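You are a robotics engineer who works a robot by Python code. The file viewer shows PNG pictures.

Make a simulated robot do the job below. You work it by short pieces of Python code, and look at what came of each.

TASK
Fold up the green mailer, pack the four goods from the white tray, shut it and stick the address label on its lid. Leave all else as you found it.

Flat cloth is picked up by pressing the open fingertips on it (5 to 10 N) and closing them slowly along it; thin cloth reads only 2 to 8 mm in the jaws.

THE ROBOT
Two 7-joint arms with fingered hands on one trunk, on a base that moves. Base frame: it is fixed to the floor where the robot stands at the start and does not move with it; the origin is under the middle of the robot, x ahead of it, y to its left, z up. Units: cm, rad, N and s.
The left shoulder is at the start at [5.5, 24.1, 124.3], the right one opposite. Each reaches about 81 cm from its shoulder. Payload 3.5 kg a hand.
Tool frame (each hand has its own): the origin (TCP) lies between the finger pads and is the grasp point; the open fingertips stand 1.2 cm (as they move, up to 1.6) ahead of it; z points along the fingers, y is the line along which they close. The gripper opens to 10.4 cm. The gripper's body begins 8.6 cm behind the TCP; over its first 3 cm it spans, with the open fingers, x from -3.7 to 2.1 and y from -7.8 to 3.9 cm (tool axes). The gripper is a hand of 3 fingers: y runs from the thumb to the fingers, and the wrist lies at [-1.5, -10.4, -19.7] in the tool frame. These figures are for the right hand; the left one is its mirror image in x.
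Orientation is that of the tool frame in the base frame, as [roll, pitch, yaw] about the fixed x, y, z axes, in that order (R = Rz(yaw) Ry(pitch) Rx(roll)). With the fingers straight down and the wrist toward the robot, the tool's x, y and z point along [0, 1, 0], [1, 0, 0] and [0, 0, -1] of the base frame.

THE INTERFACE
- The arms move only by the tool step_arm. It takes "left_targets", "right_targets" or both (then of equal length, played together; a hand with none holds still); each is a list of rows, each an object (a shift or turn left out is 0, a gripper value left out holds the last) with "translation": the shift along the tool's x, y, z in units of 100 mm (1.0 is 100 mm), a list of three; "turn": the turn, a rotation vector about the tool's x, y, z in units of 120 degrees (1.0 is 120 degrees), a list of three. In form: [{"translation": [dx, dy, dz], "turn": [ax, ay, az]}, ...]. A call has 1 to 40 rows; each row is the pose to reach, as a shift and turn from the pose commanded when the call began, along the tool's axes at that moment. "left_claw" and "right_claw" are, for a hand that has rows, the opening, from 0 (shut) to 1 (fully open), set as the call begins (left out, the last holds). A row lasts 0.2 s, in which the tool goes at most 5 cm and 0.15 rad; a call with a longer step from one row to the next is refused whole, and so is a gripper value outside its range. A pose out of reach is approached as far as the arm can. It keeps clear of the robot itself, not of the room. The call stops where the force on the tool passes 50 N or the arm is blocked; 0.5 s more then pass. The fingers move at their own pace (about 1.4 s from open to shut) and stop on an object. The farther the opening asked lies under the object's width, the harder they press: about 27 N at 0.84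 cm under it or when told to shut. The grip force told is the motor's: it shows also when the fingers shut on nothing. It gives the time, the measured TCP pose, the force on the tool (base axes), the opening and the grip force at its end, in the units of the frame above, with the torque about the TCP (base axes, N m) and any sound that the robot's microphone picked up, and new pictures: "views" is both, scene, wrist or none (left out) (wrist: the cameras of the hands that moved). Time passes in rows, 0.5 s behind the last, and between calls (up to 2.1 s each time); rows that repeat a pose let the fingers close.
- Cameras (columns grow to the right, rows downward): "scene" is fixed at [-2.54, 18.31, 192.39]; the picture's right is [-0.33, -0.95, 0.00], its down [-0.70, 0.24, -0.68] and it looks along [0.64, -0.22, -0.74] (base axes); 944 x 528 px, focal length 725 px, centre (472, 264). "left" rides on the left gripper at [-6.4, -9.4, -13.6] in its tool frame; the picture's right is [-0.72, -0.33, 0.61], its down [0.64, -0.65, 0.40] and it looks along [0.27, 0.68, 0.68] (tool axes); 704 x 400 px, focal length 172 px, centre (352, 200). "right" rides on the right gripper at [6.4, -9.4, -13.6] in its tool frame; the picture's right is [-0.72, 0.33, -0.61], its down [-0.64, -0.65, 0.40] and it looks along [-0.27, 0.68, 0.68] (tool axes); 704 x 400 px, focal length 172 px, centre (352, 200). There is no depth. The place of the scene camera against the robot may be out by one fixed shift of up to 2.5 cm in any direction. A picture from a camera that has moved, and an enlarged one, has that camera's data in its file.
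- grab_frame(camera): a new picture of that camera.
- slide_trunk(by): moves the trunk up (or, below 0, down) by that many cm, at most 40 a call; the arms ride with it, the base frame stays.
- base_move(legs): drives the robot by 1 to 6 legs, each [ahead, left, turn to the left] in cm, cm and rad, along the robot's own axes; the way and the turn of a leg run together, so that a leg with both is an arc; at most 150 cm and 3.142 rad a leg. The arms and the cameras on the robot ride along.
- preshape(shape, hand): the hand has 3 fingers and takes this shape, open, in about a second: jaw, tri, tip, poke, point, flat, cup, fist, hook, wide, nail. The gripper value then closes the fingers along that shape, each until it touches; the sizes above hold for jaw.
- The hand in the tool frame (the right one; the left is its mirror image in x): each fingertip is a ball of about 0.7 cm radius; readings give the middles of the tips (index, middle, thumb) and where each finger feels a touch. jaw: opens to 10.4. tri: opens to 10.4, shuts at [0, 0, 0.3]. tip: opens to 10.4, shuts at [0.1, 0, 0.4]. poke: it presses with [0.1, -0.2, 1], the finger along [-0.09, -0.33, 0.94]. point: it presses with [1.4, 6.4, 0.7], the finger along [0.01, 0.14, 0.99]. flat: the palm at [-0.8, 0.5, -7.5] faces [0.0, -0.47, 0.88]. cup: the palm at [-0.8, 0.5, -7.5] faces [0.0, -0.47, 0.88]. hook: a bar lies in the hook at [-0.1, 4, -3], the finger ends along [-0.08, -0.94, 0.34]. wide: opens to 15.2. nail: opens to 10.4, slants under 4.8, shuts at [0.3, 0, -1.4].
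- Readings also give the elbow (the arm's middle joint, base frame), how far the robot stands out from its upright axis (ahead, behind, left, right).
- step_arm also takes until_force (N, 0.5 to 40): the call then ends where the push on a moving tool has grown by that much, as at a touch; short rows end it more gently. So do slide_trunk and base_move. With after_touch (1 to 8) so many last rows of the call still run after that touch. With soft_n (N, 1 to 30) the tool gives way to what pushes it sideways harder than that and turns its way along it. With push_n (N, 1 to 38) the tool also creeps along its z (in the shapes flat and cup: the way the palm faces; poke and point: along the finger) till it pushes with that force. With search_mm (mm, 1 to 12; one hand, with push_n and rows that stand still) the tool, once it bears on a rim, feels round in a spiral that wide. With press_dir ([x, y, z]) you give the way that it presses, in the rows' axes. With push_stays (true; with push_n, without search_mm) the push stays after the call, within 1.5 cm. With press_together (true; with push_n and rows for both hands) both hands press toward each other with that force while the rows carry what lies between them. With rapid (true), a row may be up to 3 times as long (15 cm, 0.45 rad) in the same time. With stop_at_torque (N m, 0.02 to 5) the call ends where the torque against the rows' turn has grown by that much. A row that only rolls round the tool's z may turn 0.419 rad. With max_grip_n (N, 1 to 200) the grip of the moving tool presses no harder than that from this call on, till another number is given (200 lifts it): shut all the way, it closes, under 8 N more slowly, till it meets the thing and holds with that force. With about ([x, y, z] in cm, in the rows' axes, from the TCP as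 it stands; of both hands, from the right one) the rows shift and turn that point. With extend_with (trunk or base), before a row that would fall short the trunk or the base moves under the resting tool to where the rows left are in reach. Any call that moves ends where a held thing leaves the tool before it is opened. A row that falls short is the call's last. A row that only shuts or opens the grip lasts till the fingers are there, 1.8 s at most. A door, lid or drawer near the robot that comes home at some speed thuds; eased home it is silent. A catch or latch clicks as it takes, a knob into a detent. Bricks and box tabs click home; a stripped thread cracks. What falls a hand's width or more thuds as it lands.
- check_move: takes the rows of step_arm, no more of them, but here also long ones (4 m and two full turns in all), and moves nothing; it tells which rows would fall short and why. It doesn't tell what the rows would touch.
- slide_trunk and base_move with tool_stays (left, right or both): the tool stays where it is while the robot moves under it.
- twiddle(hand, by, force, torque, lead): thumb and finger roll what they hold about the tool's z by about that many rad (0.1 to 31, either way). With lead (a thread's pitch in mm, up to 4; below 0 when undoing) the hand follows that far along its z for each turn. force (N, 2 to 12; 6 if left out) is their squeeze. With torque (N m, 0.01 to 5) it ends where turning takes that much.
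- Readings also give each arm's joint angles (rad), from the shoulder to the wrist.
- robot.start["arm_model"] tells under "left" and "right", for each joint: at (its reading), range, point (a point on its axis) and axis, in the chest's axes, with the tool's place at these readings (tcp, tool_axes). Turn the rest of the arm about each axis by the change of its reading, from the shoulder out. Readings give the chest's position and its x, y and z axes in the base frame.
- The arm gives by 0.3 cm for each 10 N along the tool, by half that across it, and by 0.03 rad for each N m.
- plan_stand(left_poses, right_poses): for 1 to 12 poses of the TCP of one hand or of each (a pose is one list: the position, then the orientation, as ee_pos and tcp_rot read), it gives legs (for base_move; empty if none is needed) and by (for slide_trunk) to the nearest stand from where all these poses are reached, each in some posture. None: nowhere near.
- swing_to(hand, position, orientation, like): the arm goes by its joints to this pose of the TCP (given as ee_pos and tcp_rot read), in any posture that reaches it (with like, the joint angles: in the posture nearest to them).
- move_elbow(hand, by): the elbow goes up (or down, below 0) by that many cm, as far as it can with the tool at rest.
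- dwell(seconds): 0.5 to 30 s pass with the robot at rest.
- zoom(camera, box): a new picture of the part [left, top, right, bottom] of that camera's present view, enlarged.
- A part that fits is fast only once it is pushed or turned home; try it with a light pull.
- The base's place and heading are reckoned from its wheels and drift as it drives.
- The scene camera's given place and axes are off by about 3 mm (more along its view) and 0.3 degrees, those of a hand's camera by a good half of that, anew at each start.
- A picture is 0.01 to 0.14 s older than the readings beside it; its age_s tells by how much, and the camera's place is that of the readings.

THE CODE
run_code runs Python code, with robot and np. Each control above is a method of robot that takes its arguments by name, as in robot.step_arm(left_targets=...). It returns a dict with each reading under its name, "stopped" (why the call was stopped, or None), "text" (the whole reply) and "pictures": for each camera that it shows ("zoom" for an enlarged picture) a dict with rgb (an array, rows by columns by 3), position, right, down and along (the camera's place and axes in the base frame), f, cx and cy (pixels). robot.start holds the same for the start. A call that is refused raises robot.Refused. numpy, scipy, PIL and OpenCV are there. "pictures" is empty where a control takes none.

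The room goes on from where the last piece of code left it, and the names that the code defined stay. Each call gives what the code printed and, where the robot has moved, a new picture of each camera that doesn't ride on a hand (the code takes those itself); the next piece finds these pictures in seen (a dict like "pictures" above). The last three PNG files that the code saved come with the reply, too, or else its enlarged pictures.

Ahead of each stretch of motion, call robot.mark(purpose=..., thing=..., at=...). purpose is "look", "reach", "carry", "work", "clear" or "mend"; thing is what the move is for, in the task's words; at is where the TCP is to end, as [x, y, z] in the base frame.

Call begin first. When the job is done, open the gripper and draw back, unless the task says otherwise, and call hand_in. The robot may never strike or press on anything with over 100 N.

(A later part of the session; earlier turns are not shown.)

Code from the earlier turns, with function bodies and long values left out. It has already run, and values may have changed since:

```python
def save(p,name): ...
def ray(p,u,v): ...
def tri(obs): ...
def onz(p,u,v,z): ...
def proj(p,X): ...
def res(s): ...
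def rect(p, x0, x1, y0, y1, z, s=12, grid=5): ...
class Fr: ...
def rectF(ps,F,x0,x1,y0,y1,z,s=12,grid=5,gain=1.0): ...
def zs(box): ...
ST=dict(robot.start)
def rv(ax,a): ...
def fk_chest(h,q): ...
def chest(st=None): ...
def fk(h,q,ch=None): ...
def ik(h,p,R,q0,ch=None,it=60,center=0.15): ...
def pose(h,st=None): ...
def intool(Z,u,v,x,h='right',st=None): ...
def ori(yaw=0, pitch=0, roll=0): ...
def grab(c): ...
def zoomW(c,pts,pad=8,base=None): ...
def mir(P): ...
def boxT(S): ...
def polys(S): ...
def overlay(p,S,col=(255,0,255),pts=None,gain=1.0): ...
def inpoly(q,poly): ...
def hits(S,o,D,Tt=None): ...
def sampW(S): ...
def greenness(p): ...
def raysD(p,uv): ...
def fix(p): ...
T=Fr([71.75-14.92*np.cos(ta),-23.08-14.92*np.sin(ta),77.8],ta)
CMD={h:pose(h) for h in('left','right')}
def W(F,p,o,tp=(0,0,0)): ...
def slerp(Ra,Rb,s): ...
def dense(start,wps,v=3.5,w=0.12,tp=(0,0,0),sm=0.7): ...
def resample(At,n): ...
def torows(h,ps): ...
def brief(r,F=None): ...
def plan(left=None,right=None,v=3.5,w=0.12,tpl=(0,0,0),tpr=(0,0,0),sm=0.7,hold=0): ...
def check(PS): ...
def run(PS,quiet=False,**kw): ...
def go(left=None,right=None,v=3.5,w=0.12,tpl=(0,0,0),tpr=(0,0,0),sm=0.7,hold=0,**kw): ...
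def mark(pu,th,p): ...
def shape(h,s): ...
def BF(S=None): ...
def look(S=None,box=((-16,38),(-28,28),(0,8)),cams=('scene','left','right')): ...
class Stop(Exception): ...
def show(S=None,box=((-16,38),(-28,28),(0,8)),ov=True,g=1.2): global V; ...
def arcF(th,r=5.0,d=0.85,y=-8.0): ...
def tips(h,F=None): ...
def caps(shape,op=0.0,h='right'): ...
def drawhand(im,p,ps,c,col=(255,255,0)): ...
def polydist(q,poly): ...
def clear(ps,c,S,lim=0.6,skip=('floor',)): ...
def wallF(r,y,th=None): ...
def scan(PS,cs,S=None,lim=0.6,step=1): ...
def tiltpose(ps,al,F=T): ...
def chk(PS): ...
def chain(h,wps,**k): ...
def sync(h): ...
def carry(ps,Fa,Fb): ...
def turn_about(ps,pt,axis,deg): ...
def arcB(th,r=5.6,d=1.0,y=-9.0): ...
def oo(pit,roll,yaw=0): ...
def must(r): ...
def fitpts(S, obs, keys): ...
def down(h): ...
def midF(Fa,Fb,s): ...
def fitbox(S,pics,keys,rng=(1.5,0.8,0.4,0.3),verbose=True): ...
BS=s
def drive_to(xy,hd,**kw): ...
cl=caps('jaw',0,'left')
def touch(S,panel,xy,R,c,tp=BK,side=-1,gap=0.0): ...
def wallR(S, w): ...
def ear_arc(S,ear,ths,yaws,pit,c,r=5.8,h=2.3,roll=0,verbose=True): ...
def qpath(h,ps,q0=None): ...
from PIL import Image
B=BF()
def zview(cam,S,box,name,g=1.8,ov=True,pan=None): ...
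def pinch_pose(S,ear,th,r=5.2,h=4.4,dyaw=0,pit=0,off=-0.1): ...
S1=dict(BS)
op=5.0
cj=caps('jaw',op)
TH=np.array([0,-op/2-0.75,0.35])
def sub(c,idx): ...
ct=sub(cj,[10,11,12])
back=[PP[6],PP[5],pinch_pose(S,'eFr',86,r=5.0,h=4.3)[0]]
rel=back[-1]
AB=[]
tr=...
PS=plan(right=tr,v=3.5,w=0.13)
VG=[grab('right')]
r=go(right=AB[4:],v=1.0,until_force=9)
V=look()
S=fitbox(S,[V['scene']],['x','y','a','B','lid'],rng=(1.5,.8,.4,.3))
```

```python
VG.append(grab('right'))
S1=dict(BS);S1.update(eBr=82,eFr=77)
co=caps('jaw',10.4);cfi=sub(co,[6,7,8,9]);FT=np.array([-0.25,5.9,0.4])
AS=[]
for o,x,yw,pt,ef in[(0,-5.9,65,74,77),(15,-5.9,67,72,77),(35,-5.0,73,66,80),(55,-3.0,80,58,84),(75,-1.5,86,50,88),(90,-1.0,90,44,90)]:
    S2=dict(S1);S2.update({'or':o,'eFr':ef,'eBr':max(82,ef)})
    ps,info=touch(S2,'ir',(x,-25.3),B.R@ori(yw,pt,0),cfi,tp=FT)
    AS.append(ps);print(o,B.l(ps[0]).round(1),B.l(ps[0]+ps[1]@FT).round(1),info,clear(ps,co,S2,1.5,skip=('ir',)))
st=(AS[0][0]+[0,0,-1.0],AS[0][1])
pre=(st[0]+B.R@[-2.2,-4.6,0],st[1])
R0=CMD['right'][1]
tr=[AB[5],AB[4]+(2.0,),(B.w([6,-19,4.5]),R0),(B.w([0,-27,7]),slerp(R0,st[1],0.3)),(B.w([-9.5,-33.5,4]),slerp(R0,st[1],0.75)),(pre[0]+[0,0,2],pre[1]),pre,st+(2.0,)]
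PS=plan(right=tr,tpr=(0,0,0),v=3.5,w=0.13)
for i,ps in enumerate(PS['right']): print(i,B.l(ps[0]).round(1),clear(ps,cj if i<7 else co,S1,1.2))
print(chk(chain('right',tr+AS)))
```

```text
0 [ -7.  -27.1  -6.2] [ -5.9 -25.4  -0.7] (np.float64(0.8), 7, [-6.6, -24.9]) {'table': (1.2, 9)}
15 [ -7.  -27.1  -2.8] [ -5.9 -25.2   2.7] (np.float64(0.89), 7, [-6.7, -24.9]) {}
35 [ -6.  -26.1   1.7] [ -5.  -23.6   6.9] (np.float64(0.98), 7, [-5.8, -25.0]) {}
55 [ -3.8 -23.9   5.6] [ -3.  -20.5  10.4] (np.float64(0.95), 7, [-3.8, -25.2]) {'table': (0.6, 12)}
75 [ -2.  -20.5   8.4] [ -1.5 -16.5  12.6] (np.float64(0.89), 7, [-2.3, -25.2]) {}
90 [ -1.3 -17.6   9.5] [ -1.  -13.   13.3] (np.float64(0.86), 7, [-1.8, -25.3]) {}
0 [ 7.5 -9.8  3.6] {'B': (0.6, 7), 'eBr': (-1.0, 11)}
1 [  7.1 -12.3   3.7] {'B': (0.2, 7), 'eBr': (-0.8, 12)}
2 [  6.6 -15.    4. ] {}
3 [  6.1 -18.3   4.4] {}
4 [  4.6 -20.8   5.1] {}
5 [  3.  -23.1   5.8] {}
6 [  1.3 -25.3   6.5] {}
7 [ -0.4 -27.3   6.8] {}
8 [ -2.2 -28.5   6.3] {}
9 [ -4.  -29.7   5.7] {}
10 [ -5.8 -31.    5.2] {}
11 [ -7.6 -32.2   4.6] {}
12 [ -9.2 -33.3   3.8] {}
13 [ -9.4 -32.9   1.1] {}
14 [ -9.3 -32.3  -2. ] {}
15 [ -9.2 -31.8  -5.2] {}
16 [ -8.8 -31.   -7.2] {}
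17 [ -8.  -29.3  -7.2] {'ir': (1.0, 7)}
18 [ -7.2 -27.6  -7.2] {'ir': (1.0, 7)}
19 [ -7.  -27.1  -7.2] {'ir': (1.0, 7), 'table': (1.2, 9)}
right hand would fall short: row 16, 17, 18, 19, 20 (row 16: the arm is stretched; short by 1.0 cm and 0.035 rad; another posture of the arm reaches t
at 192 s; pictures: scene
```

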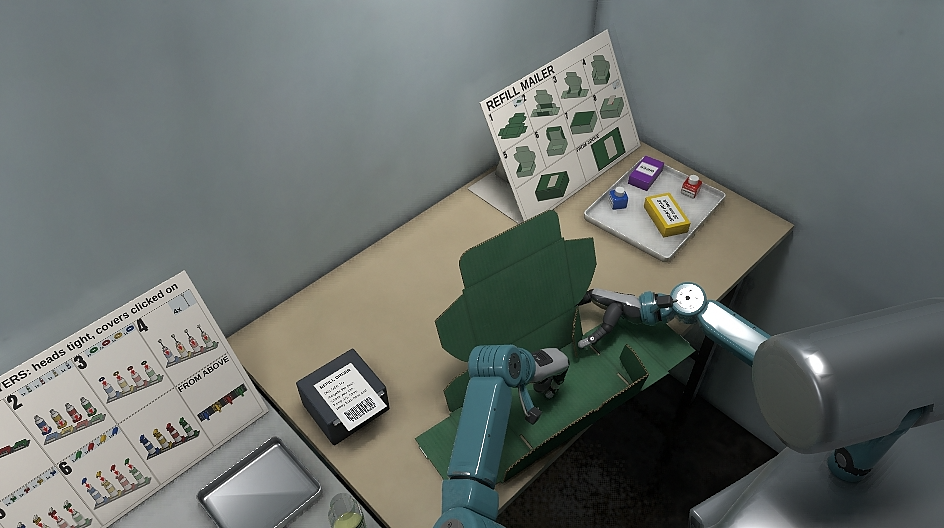

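```python
AS=[]
for o,x,yw,pt,ef in[(0,-5.7,45,68,77),(15,-5.7,50,65,77),(35,-5.2,60,58,80),(55,-3.6,72,50,84),(75,-1.8,84,45,88),(90,-1.0,90,42,90)]:
    S2=dict(S1);S2.update({'or':o,'eFr':ef,'eBr':max(82,ef)})
    ps,info=touch(S2,'ir',(x,-25.3),B.R@ori(yw,pt,0),cfi,tp=FT)
    AS.append(ps);print(o,B.l(ps[0]).round(1),B.l(ps[0]+ps[1]@FT).round(1),info,clear(ps,co,S2,1.5,skip=('ir',)))
st=(AS[0][0]+[0,0,-0.9],AS[0][1])
pre=(st[0]+B.R@[-3.6,-3.2,0],st[1])
tr=[AB[5],AB[4]+(2.0,),(B.w([6,-19,4.5]),R0),(B.w([-1,-26,7]),slerp(R0,st[1],0.3)),(B.w([-11,-31,4]),slerp(R0,st[1],0.8)),(pre[0]+[0,0,2],pre[1]),pre,st+(2.0,)]
PS=plan(right=tr,v=3.5,w=0.13)
for i,ps in enumerate(PS['right']): print(i,B.l(ps[0]).round(1),clear(ps,cj if i<5 else co,S1,1.2))
print(chk(chain('right',tr+AS)))
qpath('right',PS['right'][::3]+AS)
```

```text
0 [ -7.7 -27.   -6.1] [ -5.7 -25.4  -0.8] (np.float64(0.95), 9, [-6.6, -27.5]) {'table': (1.1, 9)}
15 [ -7.7 -27.2  -2.5] [ -5.7 -25.2   2.6] (np.float64(0.95), 7, [-6.3, -24.7]) {}
35 [ -7.1 -26.5   2. ] [ -5.2 -23.6   6.8] (np.float64(1.07), 7, [-5.9, -24.9]) {}
55 [ -5.1 -24.4   6.1] [ -3.6 -20.6  10.3] (np.float64(1.04), 7, [-4.4, -25.1]) {}
75 [ -2.5 -20.9   8.8] [ -1.8 -16.5  12.6] (np.float64(0.92), 7, [-2.6, -25.2]) {}
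90 [ -1.3 -17.7   9.7] [ -1.  -13.   13.3] (np.float64(0.86), 7, [-1.8, -25.3]) {}
0 [ 7.5 -9.8  3.6] {'B': (0.6, 7), 'eBr': (-1.1, 11)}
1 [  7.1 -12.2   3.7] {'B': (0.2, 7), 'eBr': (-0.9, 12)}
2 [  6.6 -15.    4. ] {'eBr': (1.2, 12)}
3 [  6.1 -18.2   4.4] {}
4 [  4.4 -20.6   5.1] {}
5 [  2.4 -22.6   5.8] {}
6 [  0.4 -24.6   6.5] {}
7 [ -1.5 -26.3   6.8] {}
8 [ -3.3 -27.1   6.3] {}
9 [ -5.  -28.    5.8] {}
10 [ -6.7 -28.9   5.3] {}
11 [ -8.5 -29.7   4.8] {}
12 [-10.2 -30.6   4.2] {}
13 [-11.1 -30.8   2.2] {}
14 [-11.2 -30.6  -1.2] {}
15 [-11.3 -30.3  -4.5] {}
16 [-10.9 -29.9  -7. ] {}
17 [ -9.5 -28.7  -7. ] {'ir': (1.1, 9)}
18 [ -8.1 -27.4  -7. ] {'ir': (0.9, 9)}
19 [ -7.7 -27.   -7. ] {'ir': (0.9, 9), 'table': (1.1, 9)}
every row is in reach
   [ 0.75  0.28 -0.42  1.2   1.53 -0.8   0.16] 0.0 0.0 0.68 wristT [ -0. -21.   9.]
   [ 0.71  0.37 -0.24  1.2   1.6  -0.98  0.07] 0.0 0.0 0.77 wristT [ -3. -30.  10.]
   [ 0.45  0.44  0.03  1.49  1.66 -1.02 -0.23] 0.0 0.0 0.84 wristT [-11. -34.  11.]
   [ 0.24  0.35  0.29  1.62  1.78 -1.12 -0.7 ] 0.0 0.0 0.75 wristT [-19. -35.   8.]
   [ 0.11  0.25  0.48  1.6   1.94 -1.3  -1.21] 0.0 0.0 0.65 wristT [-25. -36.   4.]
   [ 0.2   0.2   0.51  1.14  2.02 -1.55 -1.89] 0.0 0.0 0.46 wristT [-26. -36.  -7.]
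   [ 0.32  0.16  0.48  0.95  1.96 -1.55 -2.03] 0.0 0.0 0.46 wristT [-22. -33.  -9.]
   [ 0.31  0.14  0.47  1.01  1.96 -1.52 -2.  ] 0.0 0.0 0.48 wristT [-22. -33.  -8.]
   [ 0.28  0.21  0.39  1.2   1.97 -1.48 -1.82] 0.0 0.0 0.53 wristT [-21. -35.  -4.]
   [ 0.33  0.35  0.24  1.35  1.97 -1.45 -1.59] 0.0 0.0 0.55 wristT [-17. -37.   4.]
   [ 0.53  0.49  0.    1.34  1.97 -1.48 -1.44] 0.0 0.0 0.53 wristT [-10. -37.  11.]
   [ 0.82  0.5  -0.28  1.17  2.   -1.56 -1.43] 0.0 0.0 0.45 wristT [ -3. -35.  15.]
   [ 0.96  0.46 -0.43  1.08  2.   -1.58 -1.44] 0.0 0.0 0.43 wristT [  1. -32.  17.]
at 192 s; pictures: scene
```

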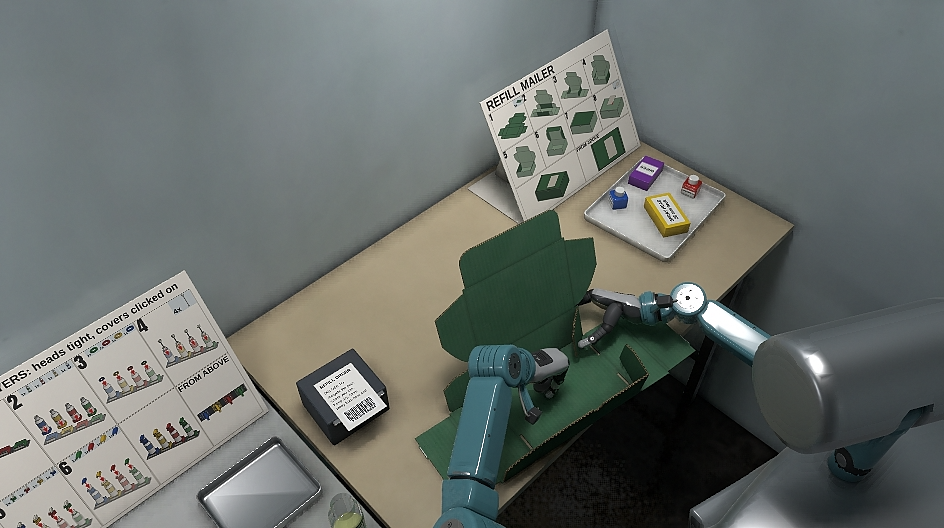

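```python
robot.dwell(seconds=7)
mark('clear','back right ear of the mailer',PS['right'][4][0])
r=run({'right':PS['right'][:5]},quiet=True); must(r)
mark('reach','right side wall of the mailer',st[0])
r=run({'right':PS['right'][5:]},right_claw=1); must(r)
V=look()
S=fitbox(S1,[V['scene']],['x','y','a','F','B','lid'],rng=(1.5,.8,.4,.3))
show(S)
z1=zview('scene',S,((-10,12),(-28,-8),(0,8)),'c.png',pan=('eFr','eBr','ir'))
```

```text
t 204.3 stopped: None
left tcp [8.84 8.05 1.14] err [0.43 0.13 0.82] rot 0.011 F [ 6.83  2.94 28.4 ] open 0.01 grip 27.3 q [1.014, 0.445, -0.862, 1.489, 1.309, -1.152, -0.679]
   tips [[8.34, 8.58, 1.01], [10.13, 7.97, 1.04], [9.06, 7.61, 1.3]]
right tcp [ -4.54 -18.79  -7.15] err [ 0.14  0.26 -0.11] rot 0.003 F [ 0.8   0.07 -0.5 ] open 9.66 grip 0.1 q [0.298, 0.209, 0.337, 0.96, 2.091, -1.473, -2.063]
   tips [[-2.9, -16.92, -1.95], [-1.79, -18.17, -1.87], [-6.22, -19.96, -12.81]]
  > left_still pressing with: 30
  > right joints allow a turn about the tool's z of: [1.396, -1.222]
{'x': 62.3, 'y': -20.47, 'a': 15.03, 'F': 69.05, 'B': 68.14, 'lid': -0.86} n [381] med 0.041
at 206 s; pictures: scene, a.png, b.png, c.png
```

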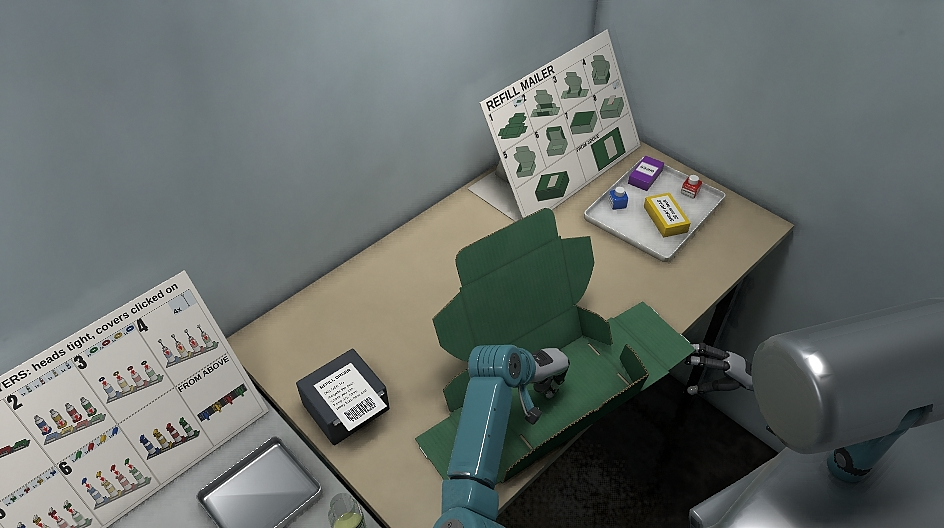

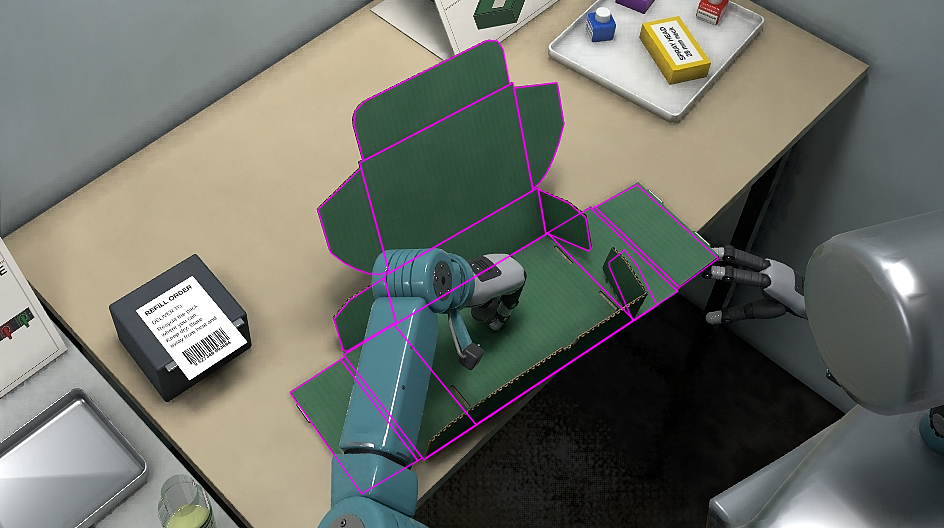

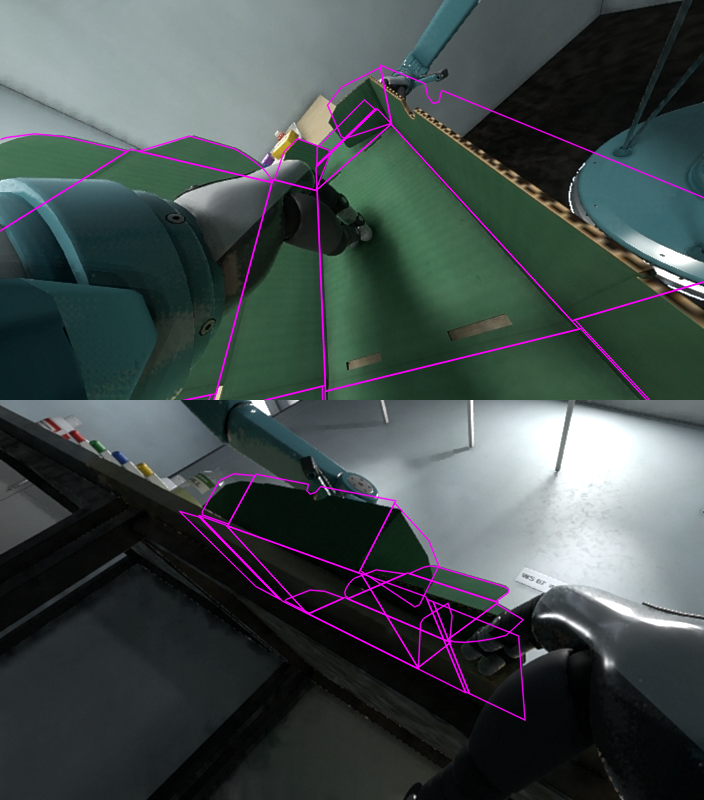

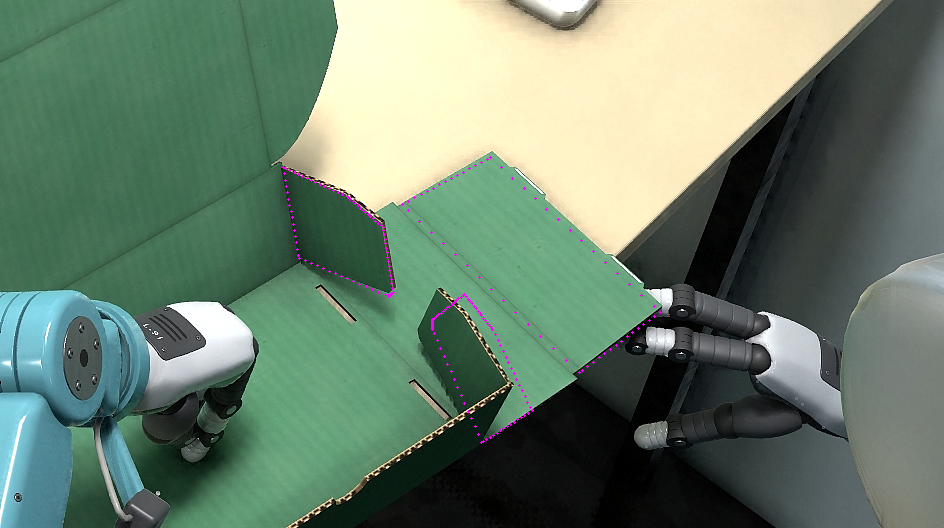

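```python
BS.update(B=68.1,lid=-0.8,eBr=82,eFr=77)
mark('work','right side wall of the mailer',AS[-1][0])
r=go(right=AS[1:],tpr=FT,v=1.3,until_force=8)
S=dict(BS);S.update({'or':88,'eFr':88,'eBr':88})
V=look()
S=fitbox(S,[V['scene'],V['left']],['x','y','a','B','or','ir'],rng=(1.5,.8,.4,.3))
show(S)
z1=zview('left',S,((-10,12),(-16,-8),(0,16)),'c.png',pan=('eFr','eBr','ir','or'))
```

```text
t 215.9 stopped: None
left tcp [8.82 8.04 1.13] err [0.42 0.11 0.81] rot 0.011 F [ 5.78  2.32 28.2 ] open 0.01 grip 26.9 q [1.014, 0.445, -0.864, 1.487, 1.309, -1.152, -0.679]
   tips [[8.32, 8.57, 1.0], [10.12, 7.96, 1.03], [9.04, 7.6, 1.29]]
right tcp [  3.48 -10.77   9.48] err [ 0.27  0.13 -0.2 ] rot 0.002 F [-1.14 -0.58  1.  ] open 9.8 grip 0.1 q [0.93, 0.353, -0.232, 1.075, 1.819, -1.682, -1.401]
   tips [[3.49, -6.4, 12.81], [5.34, -6.39, 13.11], [2.74, -15.03, 5.33]]
  > left_still pressing with: 30
  > right_touch: [-, [-0.9, 6.21, 1.2], -]
  > right joints allow a turn about the tool's z of: [4.363, -0.698]
{'x': 62.21, 'y': -20.46, 'a': 14.83, 'B': 67.8, 'or': 86.84, 'ir': 13.45} n [356, 83] med 0.068
at 216 s; pictures: scene, a.png, b.png, c.png
```

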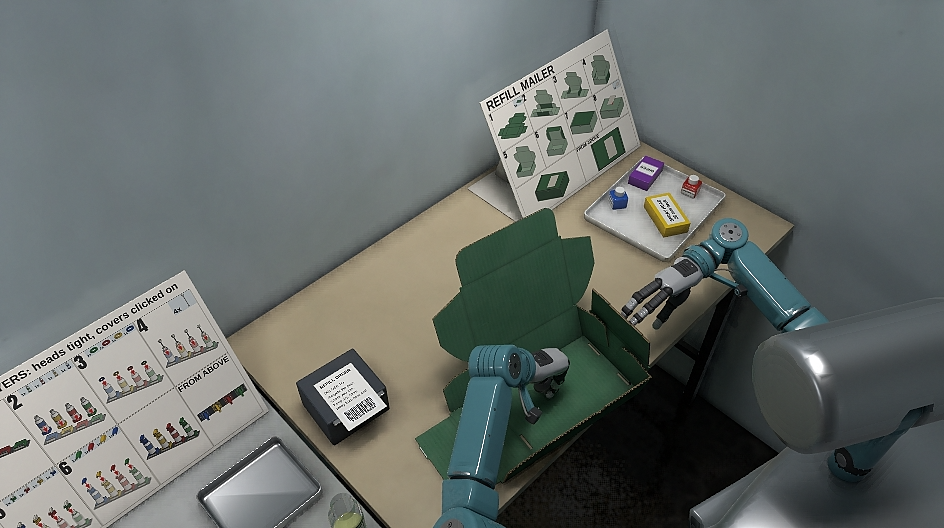

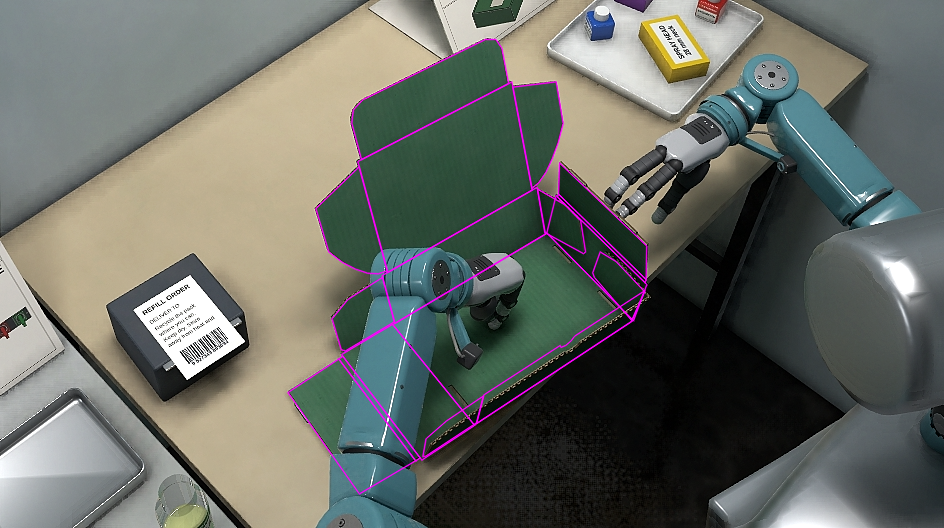

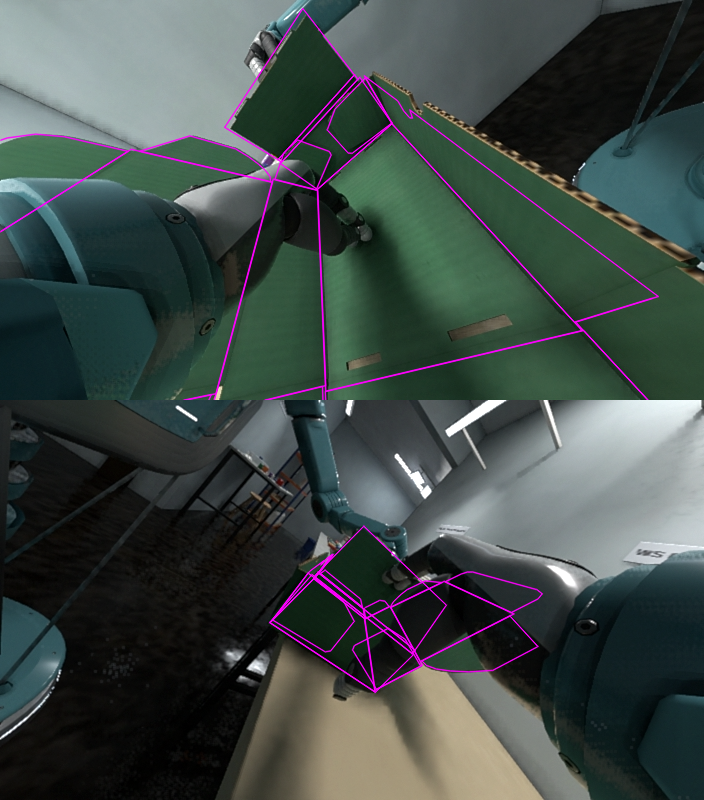

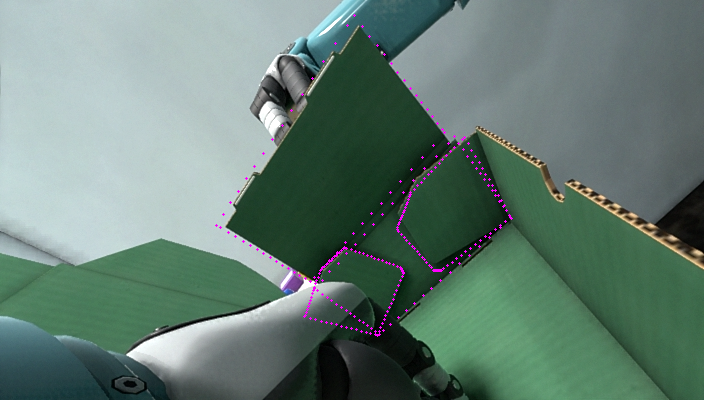

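```python
S.update(F=78,sr=8,ir=8);S['or']=82
S=fitbox(S,[V['scene'],V['left'],V['right']],['F','or','sr','ir'],rng=(1.5,.8,.4,.3))
z1=zview('scene',S,((-10,12),(-16,-8),(0,16)),'a.png',pan=('eFr','eBr','ir','or','F'))
z2=zview('left',S,((-10,12),(-16,-8),(0,16)),'b.png',pan=('eFr','eBr','ir','or','F'),g=2.5)
z3=zview('right',S,((-10,12),(-16,-8),(0,16)),'c.png',pan=('ir','or'),g=3)
print(tips('right',B))
```

```text
{'F': 80.77, 'or': 77.82, 'sr': 29.6, 'ir': -1.49} n [345, 133, 146] med 0.08
[[ -1.73 -13.21  12.81]
 [  0.09 -12.89  13.11]
 [ -1.04 -21.85   5.33]]
at 216 s; pictures: a.png, b.png, c.png
```

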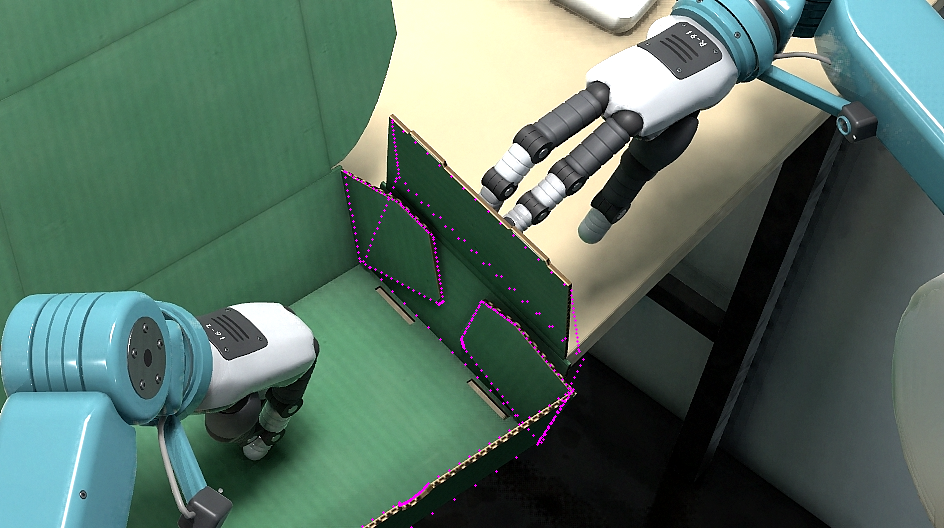

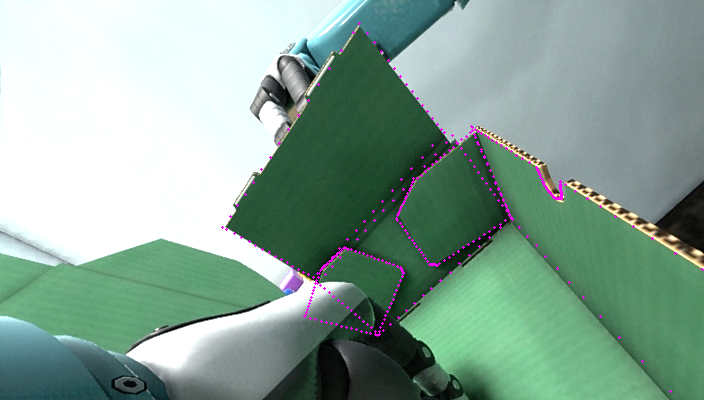

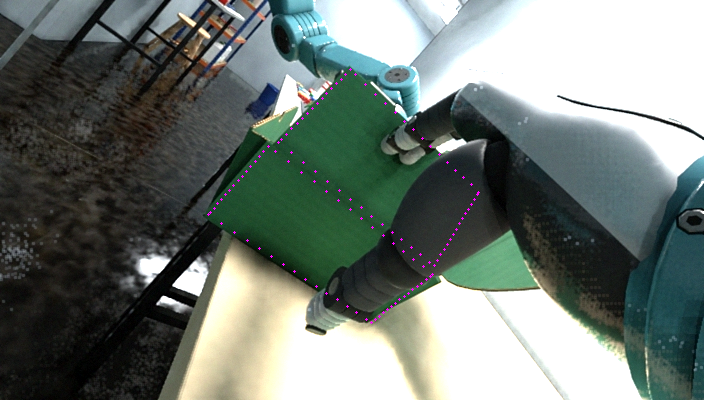

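```python
BS.update({k:S[k] for k in('x','y','a','B','F')});B=BF();BS.update(eFr=88,eBr=88)
def top_arc(S0,side,rows,c,cf_,tp,x=-0.5,verbose=True):
    out=[];sy=1 if side=='l' else -1
    for o,ph,r_,pt in rows:
        S2=dict(S0);S2.update({'o'+side:o,'s'+side:ph/2,'i'+side:ph/2})
        ps,info=touch(S2,'i'+side,(x,sy*(20.02+r_)),BF(S0).R@ori(-90*sy,pt,0),cf_,tp=tp);out.append(ps)
        if verbose: print(o,ph,BF(S0).l(ps[0]).round(1),BF(S0).l(ps[0]+ps[1]@tp).round(1),info,clear(ps,c,S2,1.5,skip=('i'+side,)))
    return out
AT=top_arc(BS,'r',[(83,42,5.3,38),(85,60,5.3,30),(86,80,5.3,22),(87,100,5.2,14),(88,120,5.0,7),(88,140,4.8,2)],co,cfi,FT)
print(chk(chain('right',AT)))
def hh(pl,cl_,pr,cr_):
    A=cl_[0]@pl[1].T+pl[0];Bq=cr_[0]@pr[1].T+pr[0];d=np.linalg.norm(A[:,None]-Bq[None],axis=2)-cl_[1][:,None]-cr_[1][None];return round(float(d.min()),1)
print([hh(pose('left'),cl,p,co) for p in AT])
mark('work','right inner wall of the mailer',AT[2][0])
r=go(right=AT[:3],tpr=FT,v=1.0,until_force=7)
S=dict(BS);S.update({'or':86,'sr':40,'ir':40})
V=look()
S=fitbox(S,[V['scene'],V['left'],V['right']],['B','or','sr','ir'],rng=(1.5,.8,.4,.3))
z1=zview('scene',S,((-10,12),(-16,-4),(0,14)),'a.png',pan=('eFr','eBr','ir','or','F'))
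z2=zview('left',S,((-10,12),(-16,-4),(0,14)),'b.png',pan=('eFr','eBr','ir','or','F'),g=2.5)
z3=zview('right',S,((-10,12),(-16,-8),(0,14)),'c.png',pan=('ir','or'),g=3)
```

```text
83 42 [ -0.7 -15.4   9.5] [ -0.5 -10.5  12.8] (np.float64(0.86), 9, [0.4, -25.3]) {}
85 60 [ -0.7 -13.9   9.1] [-0.5 -8.6 11.7] (np.float64(0.86), 9, [0.4, -25.3]) {}
86 80 [ -0.8 -12.9   8.2] [-0.5 -7.3 10. ] (np.float64(0.86), 9, [0.3, -25.3]) {}
87 100 [ -0.8 -12.6   7. ] [-0.5 -6.8  8.1] (np.float64(0.86), 9, [0.4, -25.2]) {}
88 120 [ -0.8 -12.9   5.9] [-0.5 -7.   6.2] (np.float64(0.86), 9, [0.4, -25.0]) {}
88 140 [ -0.8 -13.9   4.9] [-0.5 -7.9  4.7] (np.float64(0.86), 9, [0.4, -24.9]) {'sr': (1.4, 6)}
every row is in reach
[9.3, 7.2, 5.5, 4.8, 5.1, 5.9]
t 218.5 stopped: None
left tcp [8.82 8.04 1.13] err [0.42 0.11 0.81] rot 0.011 F [ 7.06  2.72 28.3 ] open 0.01 grip 27.0 q [1.016, 0.445, -0.862, 1.491, 1.309, -1.154, -0.677]
   tips [[8.32, 8.57, 1.0], [10.12, 7.96, 1.03], [9.04, 7.6, 1.29]]
right tcp [ 4.56 -6.31  8.13] err [ 0.14 -0.01 -0.06] rot 0.006 F [-0.6  -1.81  4.1 ] open 9.74 grip 0.1 q [0.991, 0.346, -0.45, 1.292, 1.585, -1.56, -1.173]
   tips [[4.7, -1.08, 9.8], [6.56, -1.05, 10.06], [3.65, -11.7, 5.69]]
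  > left_still pressing with: 30
  > right_touch: [-, [-1.0, 6.23, 1.08], -]
  > right joints allow a turn about the tool's z of: [3.84, -1.745]
{'B': 70.43, 'or': 94.18, 'sr': 18.4, 'ir': 53.13} n [361, 157, 175] med 0.083
at 220 s; pictures: scene, a.png, b.png, c.png
```

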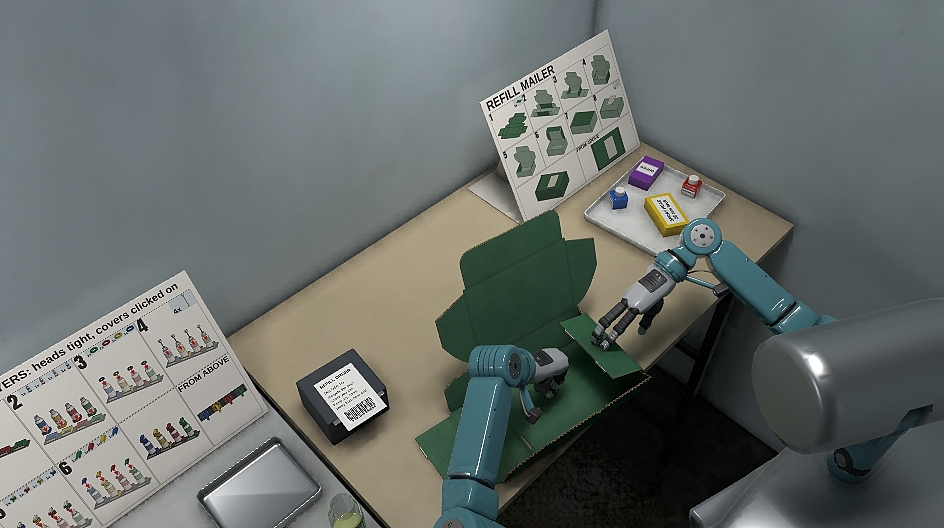

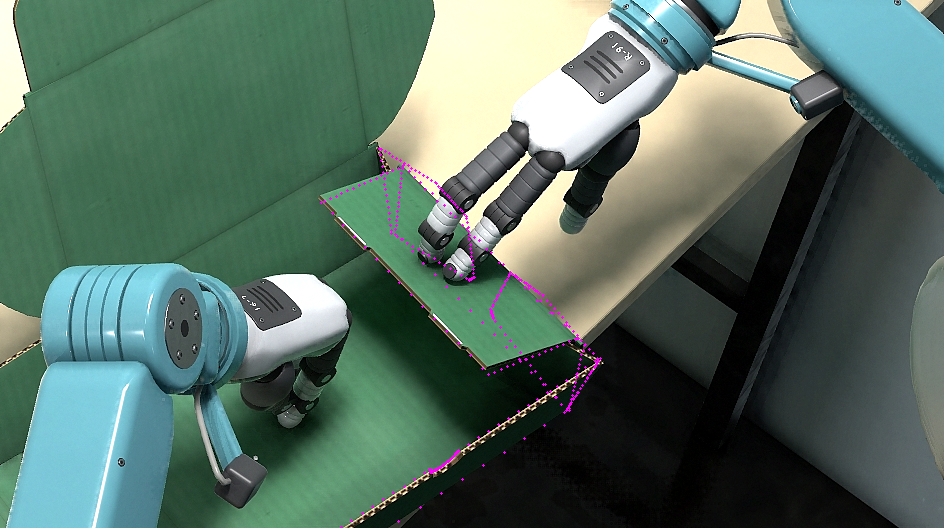

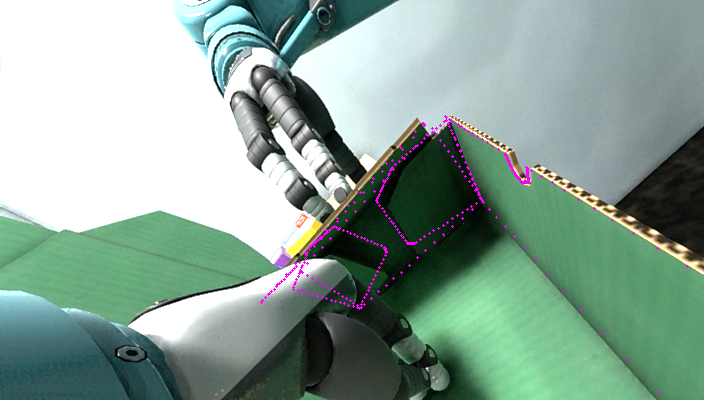

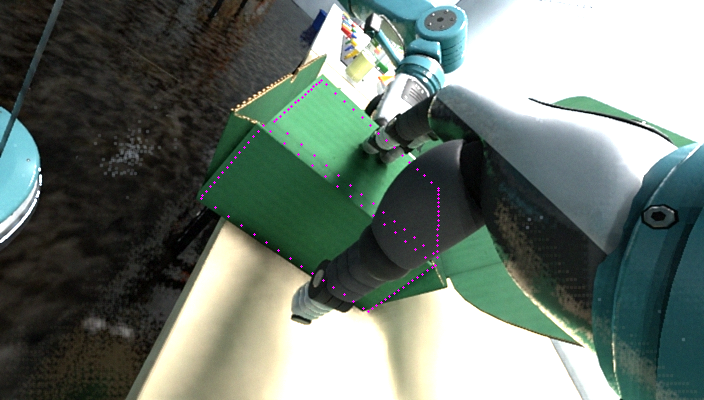

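```python
BS.update({k:S[k] for k in('B','or','sr','ir')});BS.update(F=79,eFr=98,eBr=103)
AL=[]
for bw,ld,yw in[(66,0,-80),(78,4,-80),(89,6,-80)]:
    S2=dict(BS);S2.update(B=bw,lid=ld)
    ps,info=touch(S2,'dl',(25.5,14.8),B.R@ori(yw,50,0),cl);AL.append(ps)
    print(bw,B.l(ps[0]).round(1),info,clear(ps,cl,S2,2,skip=('dl',)),hh(ps,cl,pose('right'),co))
R0=CMD['left'][1]
tl=[(CMD['left'][0]+[0,0,3],R0,2.0),(B.w([0.5,7,10]),slerp(R0,AL[0][1],0.25)),(B.w([5,19.5,15.5]),slerp(R0,AL[0][1],0.8)),(B.w([13,22,16.5]),AL[0][1]),(AL[0][0]+B.R@[0.3,6,0],AL[0][1]),AL[0]+(2.5,)]
PS=plan(left=tl,v=3.5)
for i,ps in enumerate(PS['left']): print(i,B.l(ps[0]).round(1),clear(ps,cl,BS,1.5),hh(ps,cl,pose('right'),co))
print(chk(chain('left',tl+AL[1:])))
qpath('left',PS['left'][::3]+AL)
```

```text
66 [17.9 15.3 14.9] (np.float64(3.17), 6, [28.5, 15.5]) {} 26.5
78 [12.9 15.3 17.2] (np.float64(2.09), 7, [28.4, 15.3]) {} 24.4
89 [ 8.6 15.3 17.8] (np.float64(1.55), 11, [25.1, 17.8]) {} 22.9
0 [0.8 1.7 0.9] {'table': (-0.3, 12)} 5.3
1 [0.8 1.8 2.9] {} 5.2
2 [0.7 3.4 5.4] {} 7.0
3 [0.6 5.5 8.1] {} 9.3
4 [ 0.9  8.  10.4] {} 12.4
5 [ 1.9 11.  11.7] {} 15.9
6 [ 3.  14.  13.1] {} 19.2
7 [ 4.1 17.  14.4] {} 22.5
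8 [ 5.6 19.6 15.5] {} 25.5
9 [ 8.8 20.7 16. ] {} 27.4
10 [12.1 21.7 16.4] {} 29.4
11 [15.4 21.7 15.8] {} 30.7
12 [18.  20.8 15. ] {} 31.1
13 [18.1 18.5 14.9] {} 29.2
14 [17.9 16.  14.9] {'dl': (1.3, 6)} 27.1
15 [17.9 15.3 14.9] {'dl': (1.2, 6)} 26.5
left hand would fall short: row 12, 13, 14, 15, 16 (row 12: the arm is stretched; short by 1.3 cm and 0.0 rad; another posture of the arm reaches the 
   [ 1.05  0.48 -0.94  1.5   1.36 -1.1  -0.65] 0.0 0.0 0.88 wristT [11. 20. 19.]
   [ 1.06  0.65 -0.83  1.66  1.55 -1.11 -0.67] 0.0 0.0 0.85 wristT [11. 27. 25.]
   [ 0.86  0.72 -0.42  1.56  1.86 -1.22 -1.  ] 0.0 0.0 0.79 wristT [14. 39. 25.]
   [ 0.97  0.58 -0.15  1.06  1.95 -1.5  -1.3 ] 0.0 0.0 0.5 wristT [21. 47. 22.]
   [ 1.29  0.44 -0.18  0.46  1.88 -1.59 -1.58] 3.79 0.025 0.42 wristT [30. 46. 20.]
   [ 1.3   0.35 -0.15  0.46  1.81 -1.52 -1.58] 2.43 0.02 0.42 wristT [29. 40. 20.]
   [ 1.29  0.34 -0.12  0.46  1.78 -1.53 -1.58] 2.42 0.02 0.42 wristT [29. 40. 20.]
   [ 1.12  0.4  -0.1   0.84  1.83 -1.5  -1.37] 0.0 0.0 0.51 wristT [24. 41. 22.]
   [ 0.92  0.46 -0.08  1.2   1.88 -1.43 -1.21] 0.0 0.0 0.58 wristT [20. 42. 22.]
at 220 s; pictures: scene
```

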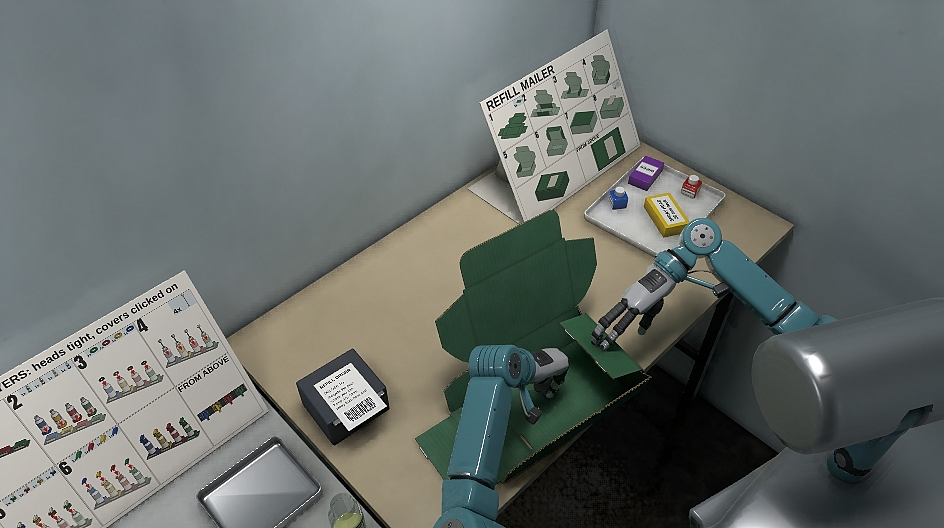

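```python
AL=[]
for bw,ld,yw in[(68,0,-62),(78,4,-72),(88,6,-80)]:
    S2=dict(BS);S2.update(B=bw,lid=ld)
    ps,info=touch(S2,'dl',(22.6,15.2),B.R@ori(yw,55,0),cl);AL.append(ps)
    print(bw,B.l(ps[0]).round(1),info,clear(ps,cl,S2,2,skip=('dl',)),hh(ps,cl,pose('right'),co))
tl=[(CMD['left'][0]+[0,0,3],R0,2.0),(B.w([0.5,7,10]),slerp(R0,AL[0][1],0.25)),(B.w([5,18.5,13.5]),slerp(R0,AL[0][1],0.8)),(B.w([10.5,20.5,14]),AL[0][1]),(AL[0][0]+B.R@[-0.6,4.3,0],AL[0][1]),AL[0]+(2.5,)]
PS=plan(left=tl,v=3.5)
for i,ps in enumerate(PS['left']): print(i,B.l(ps[0]).round(1),clear(ps,cl,BS,1.5),hh(ps,cl,pose('right'),co))
print(chk(chain('left',tl+AL[1:])))
qpath('left',PS['left'][::3]+AL)
```

```text
68 [17.6 15.6 11.9] (np.float64(4.79), 6, [26.5, 17.7]) {} 26.4
78 [13.4 15.7 14.1] (np.float64(3.08), 6, [27.4, 18.0]) {} 24.3
88 [ 9.4 15.7 14.9] (np.float64(1.76), 6, [27.2, 17.6]) {} 22.7
0 [0.8 1.7 0.9] {'table': (-0.2, 12)} 5.3
1 [0.8 1.8 2.9] {} 5.2
2 [0.7 3.5 5.5] {} 7.0
3 [0.6 5.6 8.2] {} 9.4
4 [ 0.9  8.  10.3] {} 12.4
5 [ 1.9 10.7 11.1] {} 15.5
6 [ 3.  13.4 11.9] {} 18.4
7 [ 4.1 16.1 12.8] {} 21.3
8 [ 5.5 18.5 13.5] {} 24.1
9 [ 8.6 19.8 13.8] {} 26.1
10 [11.9 20.4 13.5] {} 27.7
11 [15.2 20.1 12.5] {} 28.8
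12 [17.2 18.8 11.9] {} 28.7
13 [17.5 16.4 11.9] {'dl': (0.8, 6)} 26.9
14 [17.6 15.6 11.9] {'dl': (0.3, 1)} 26.4
every row is in reach
   [ 1.05  0.48 -0.94  1.5   1.36 -1.1  -0.65] 0.0 0.0 0.88 wristT [11. 20. 19.]
   [ 1.02  0.67 -0.82  1.72  1.49 -1.05 -0.6 ] 0.0 0.0 0.79 wristT [10. 27. 25.]
   [ 0.7   0.77 -0.38  1.73  1.76 -0.98 -0.9 ] 0.0 0.0 0.78 wristT [11. 38. 23.]
   [ 0.63  0.5   0.08  1.43  1.83 -1.18 -1.2 ] 0.0 0.0 0.82 wristT [14. 46. 18.]
   [ 0.98  0.33  0.14  0.81  1.73 -1.3  -1.52] 0.0 0.0 0.7 wristT [22. 43. 15.]
   [ 0.98  0.27  0.14  0.84  1.67 -1.26 -1.5 ] 0.0 0.0 0.67 wristT [22. 40. 15.]
   [ 0.96  0.34  0.07  0.94  1.77 -1.4  -1.41] 0.0 0.0 0.6 wristT [21. 42. 17.]
   [ 0.91  0.4   0.    1.03  1.89 -1.49 -1.37] 0.0 0.0 0.52 wristT [21. 42. 18.]
at 220 s; pictures: scene
```

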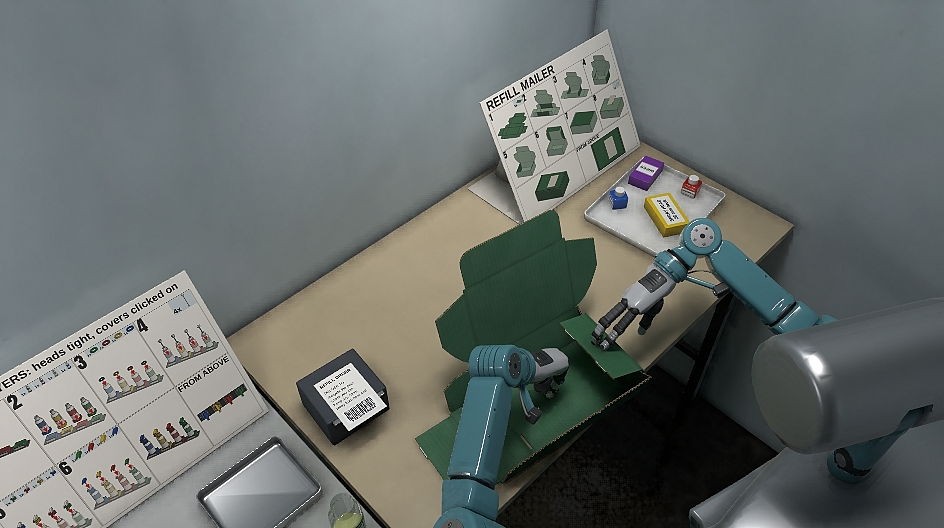

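```python
def armT(h,ps,q0=None):
    q=np.array(ST[h+'_joint angles']) if q0 is None else q0;out=[]
    for p,R in ps:
        q=ik(h,p,R,q,center=0.02)[0];P,Q,pts,axs=fk(h,q);out.append(T.l(pts[[1,3,5]]))
    return out
for a in armT('left',PS['left'][::2]+AL): print(a.round(0).tolist())
z=zs((280,330,420,528));Image.fromarray(z['rgb']).save('a.png')
for uv in[(345,520),(345,497)]:
    for zz in(78,84,90): print(uv,zz,T.l(onz(seen['scene'],*uv,zz)).round(1))
```

```text
[[-30.0, 38.0, 34.0], [-6.0, 43.0, 16.0], [11.0, 20.0, 19.0]]
[[-30.0, 38.0, 34.0], [-6.0, 45.0, 17.0], [10.0, 23.0, 23.0]]
[[-30.0, 38.0, 34.0], [-8.0, 51.0, 17.0], [10.0, 31.0, 25.0]]
[[-30.0, 38.0, 34.0], [-12.0, 54.0, 16.0], [11.0, 39.0, 23.0]]
[[-30.0, 38.0, 34.0], [-14.0, 54.0, 14.0], [12.0, 45.0, 20.0]]
[[-30.0, 38.0, 34.0], [-11.0, 49.0, 13.0], [17.0, 46.0, 16.0]]
[[-30.0, 38.0, 34.0], [-6.0, 44.0, 16.0], [22.0, 44.0, 15.0]]
[[-30.0, 38.0, 34.0], [-6.0, 42.0, 16.0], [22.0, 40.0, 15.0]]
[[-30.0, 38.0, 34.0], [-6.0, 41.0, 16.0], [22.0, 40.0, 15.0]]
[[-30.0, 38.0, 34.0], [-7.0, 43.0, 15.0], [21.0, 42.0, 17.0]]
[[-30.0, 38.0, 34.0], [-7.0, 44.0, 15.0], [21.0, 42.0, 18.0]]
(345, 520) 78 [14.1 49.6 -0.1]
(345, 520) 84 [11.5 50.6  5.9]
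(345, 520) 90 [ 8.9 51.6 11.9]
(345, 497) 78 [17.3 47.3 -0.1]
(345, 497) 84 [14.5 48.4  5.9]
(345, 497) 90 [11.7 49.5 11.9]
at 220 s; pictures: a.png
```

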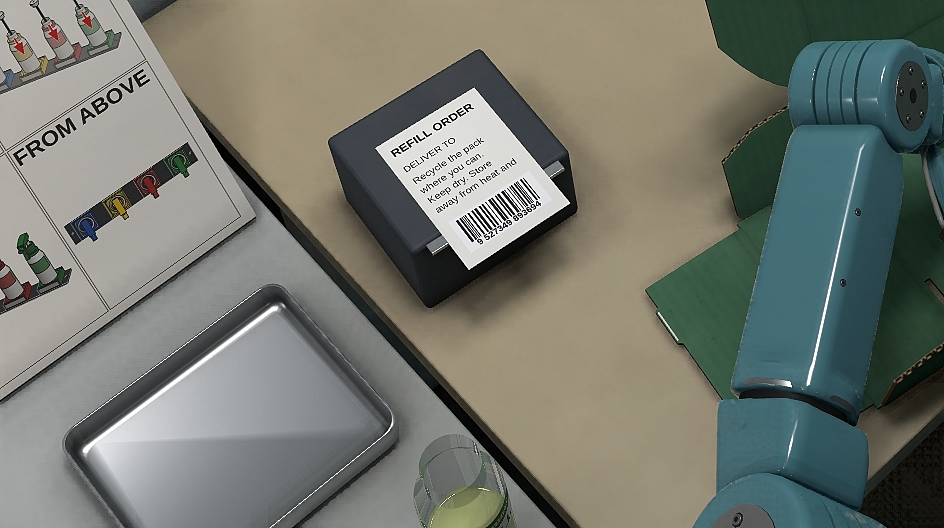

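```python
zr=zoomW('right',T.w([[x,y,z] for x in(0,20) for y in(42,60) for z in(-2,20)]))
Image.fromarray(zr['rgb']).save('a.png')
zsb=zs((300,470,400,528));Image.fromarray(zsb['rgb']).save('b.png')
for p in [(10,51,12),(10,51,0),(23,33,8),(23,45,8)]: print(p,np.round(proj(zr,T.w(p)),0))
```

```text
(10, 51, 12) [365. 180.]
(10, 51, 0) [287. 266.]
(23, 33, 8) [453. 362.]
(23, 45, 8) [430. 312.]
at 220 s; pictures: a.png, b.png
```

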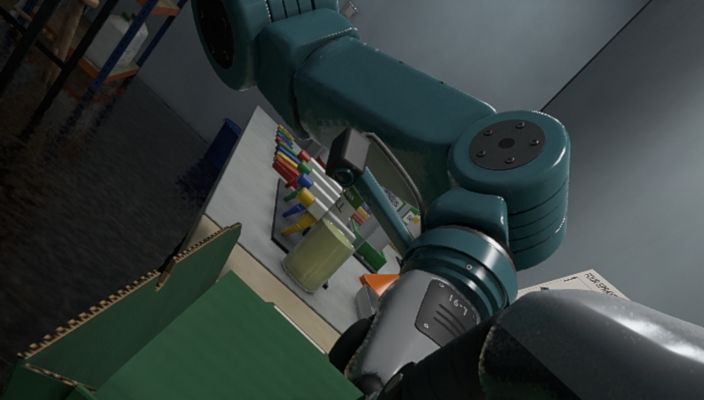

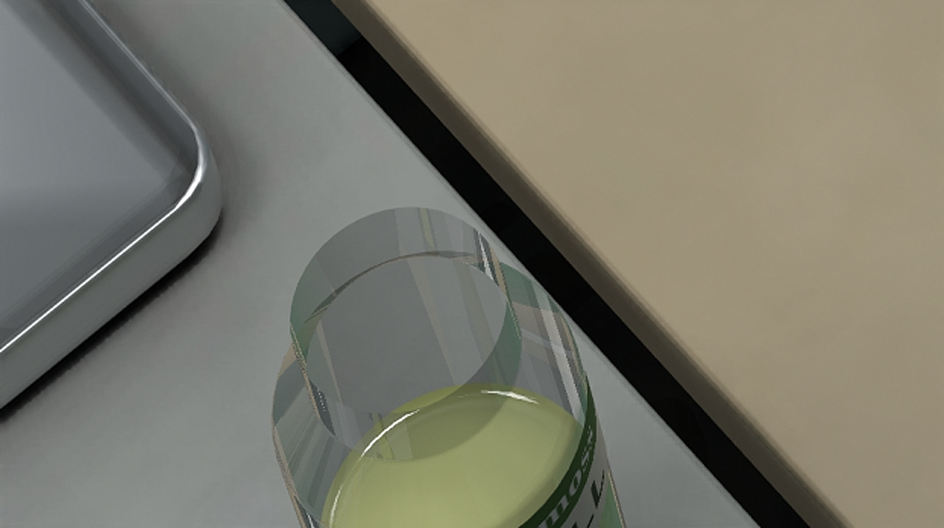

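```python
for a,b in[((400,312),(357,203)),((458,490),(337,233))]:
    try:
        X=tri([(zsb,*a),(zr,*b)])
    except Exception as e:
        X=tri([(zsb,a),(zr,b)])
    print(X, T.l(X[0] if isinstance(X,tuple) else X))
```

```text
(array([48.35, 21.73, 88.58]), [np.float64(1.4459507833747298), np.float64(1.4459507833747391)]) [12.16 50.48 10.51]
(array([48.02, 21.84, 84.53]), [np.float64(0.4632420997597094), np.float64(0.4632420997597073)]) [11.91 50.71  6.46]
at 220 s; pictures: none, as the robot has not moved
```

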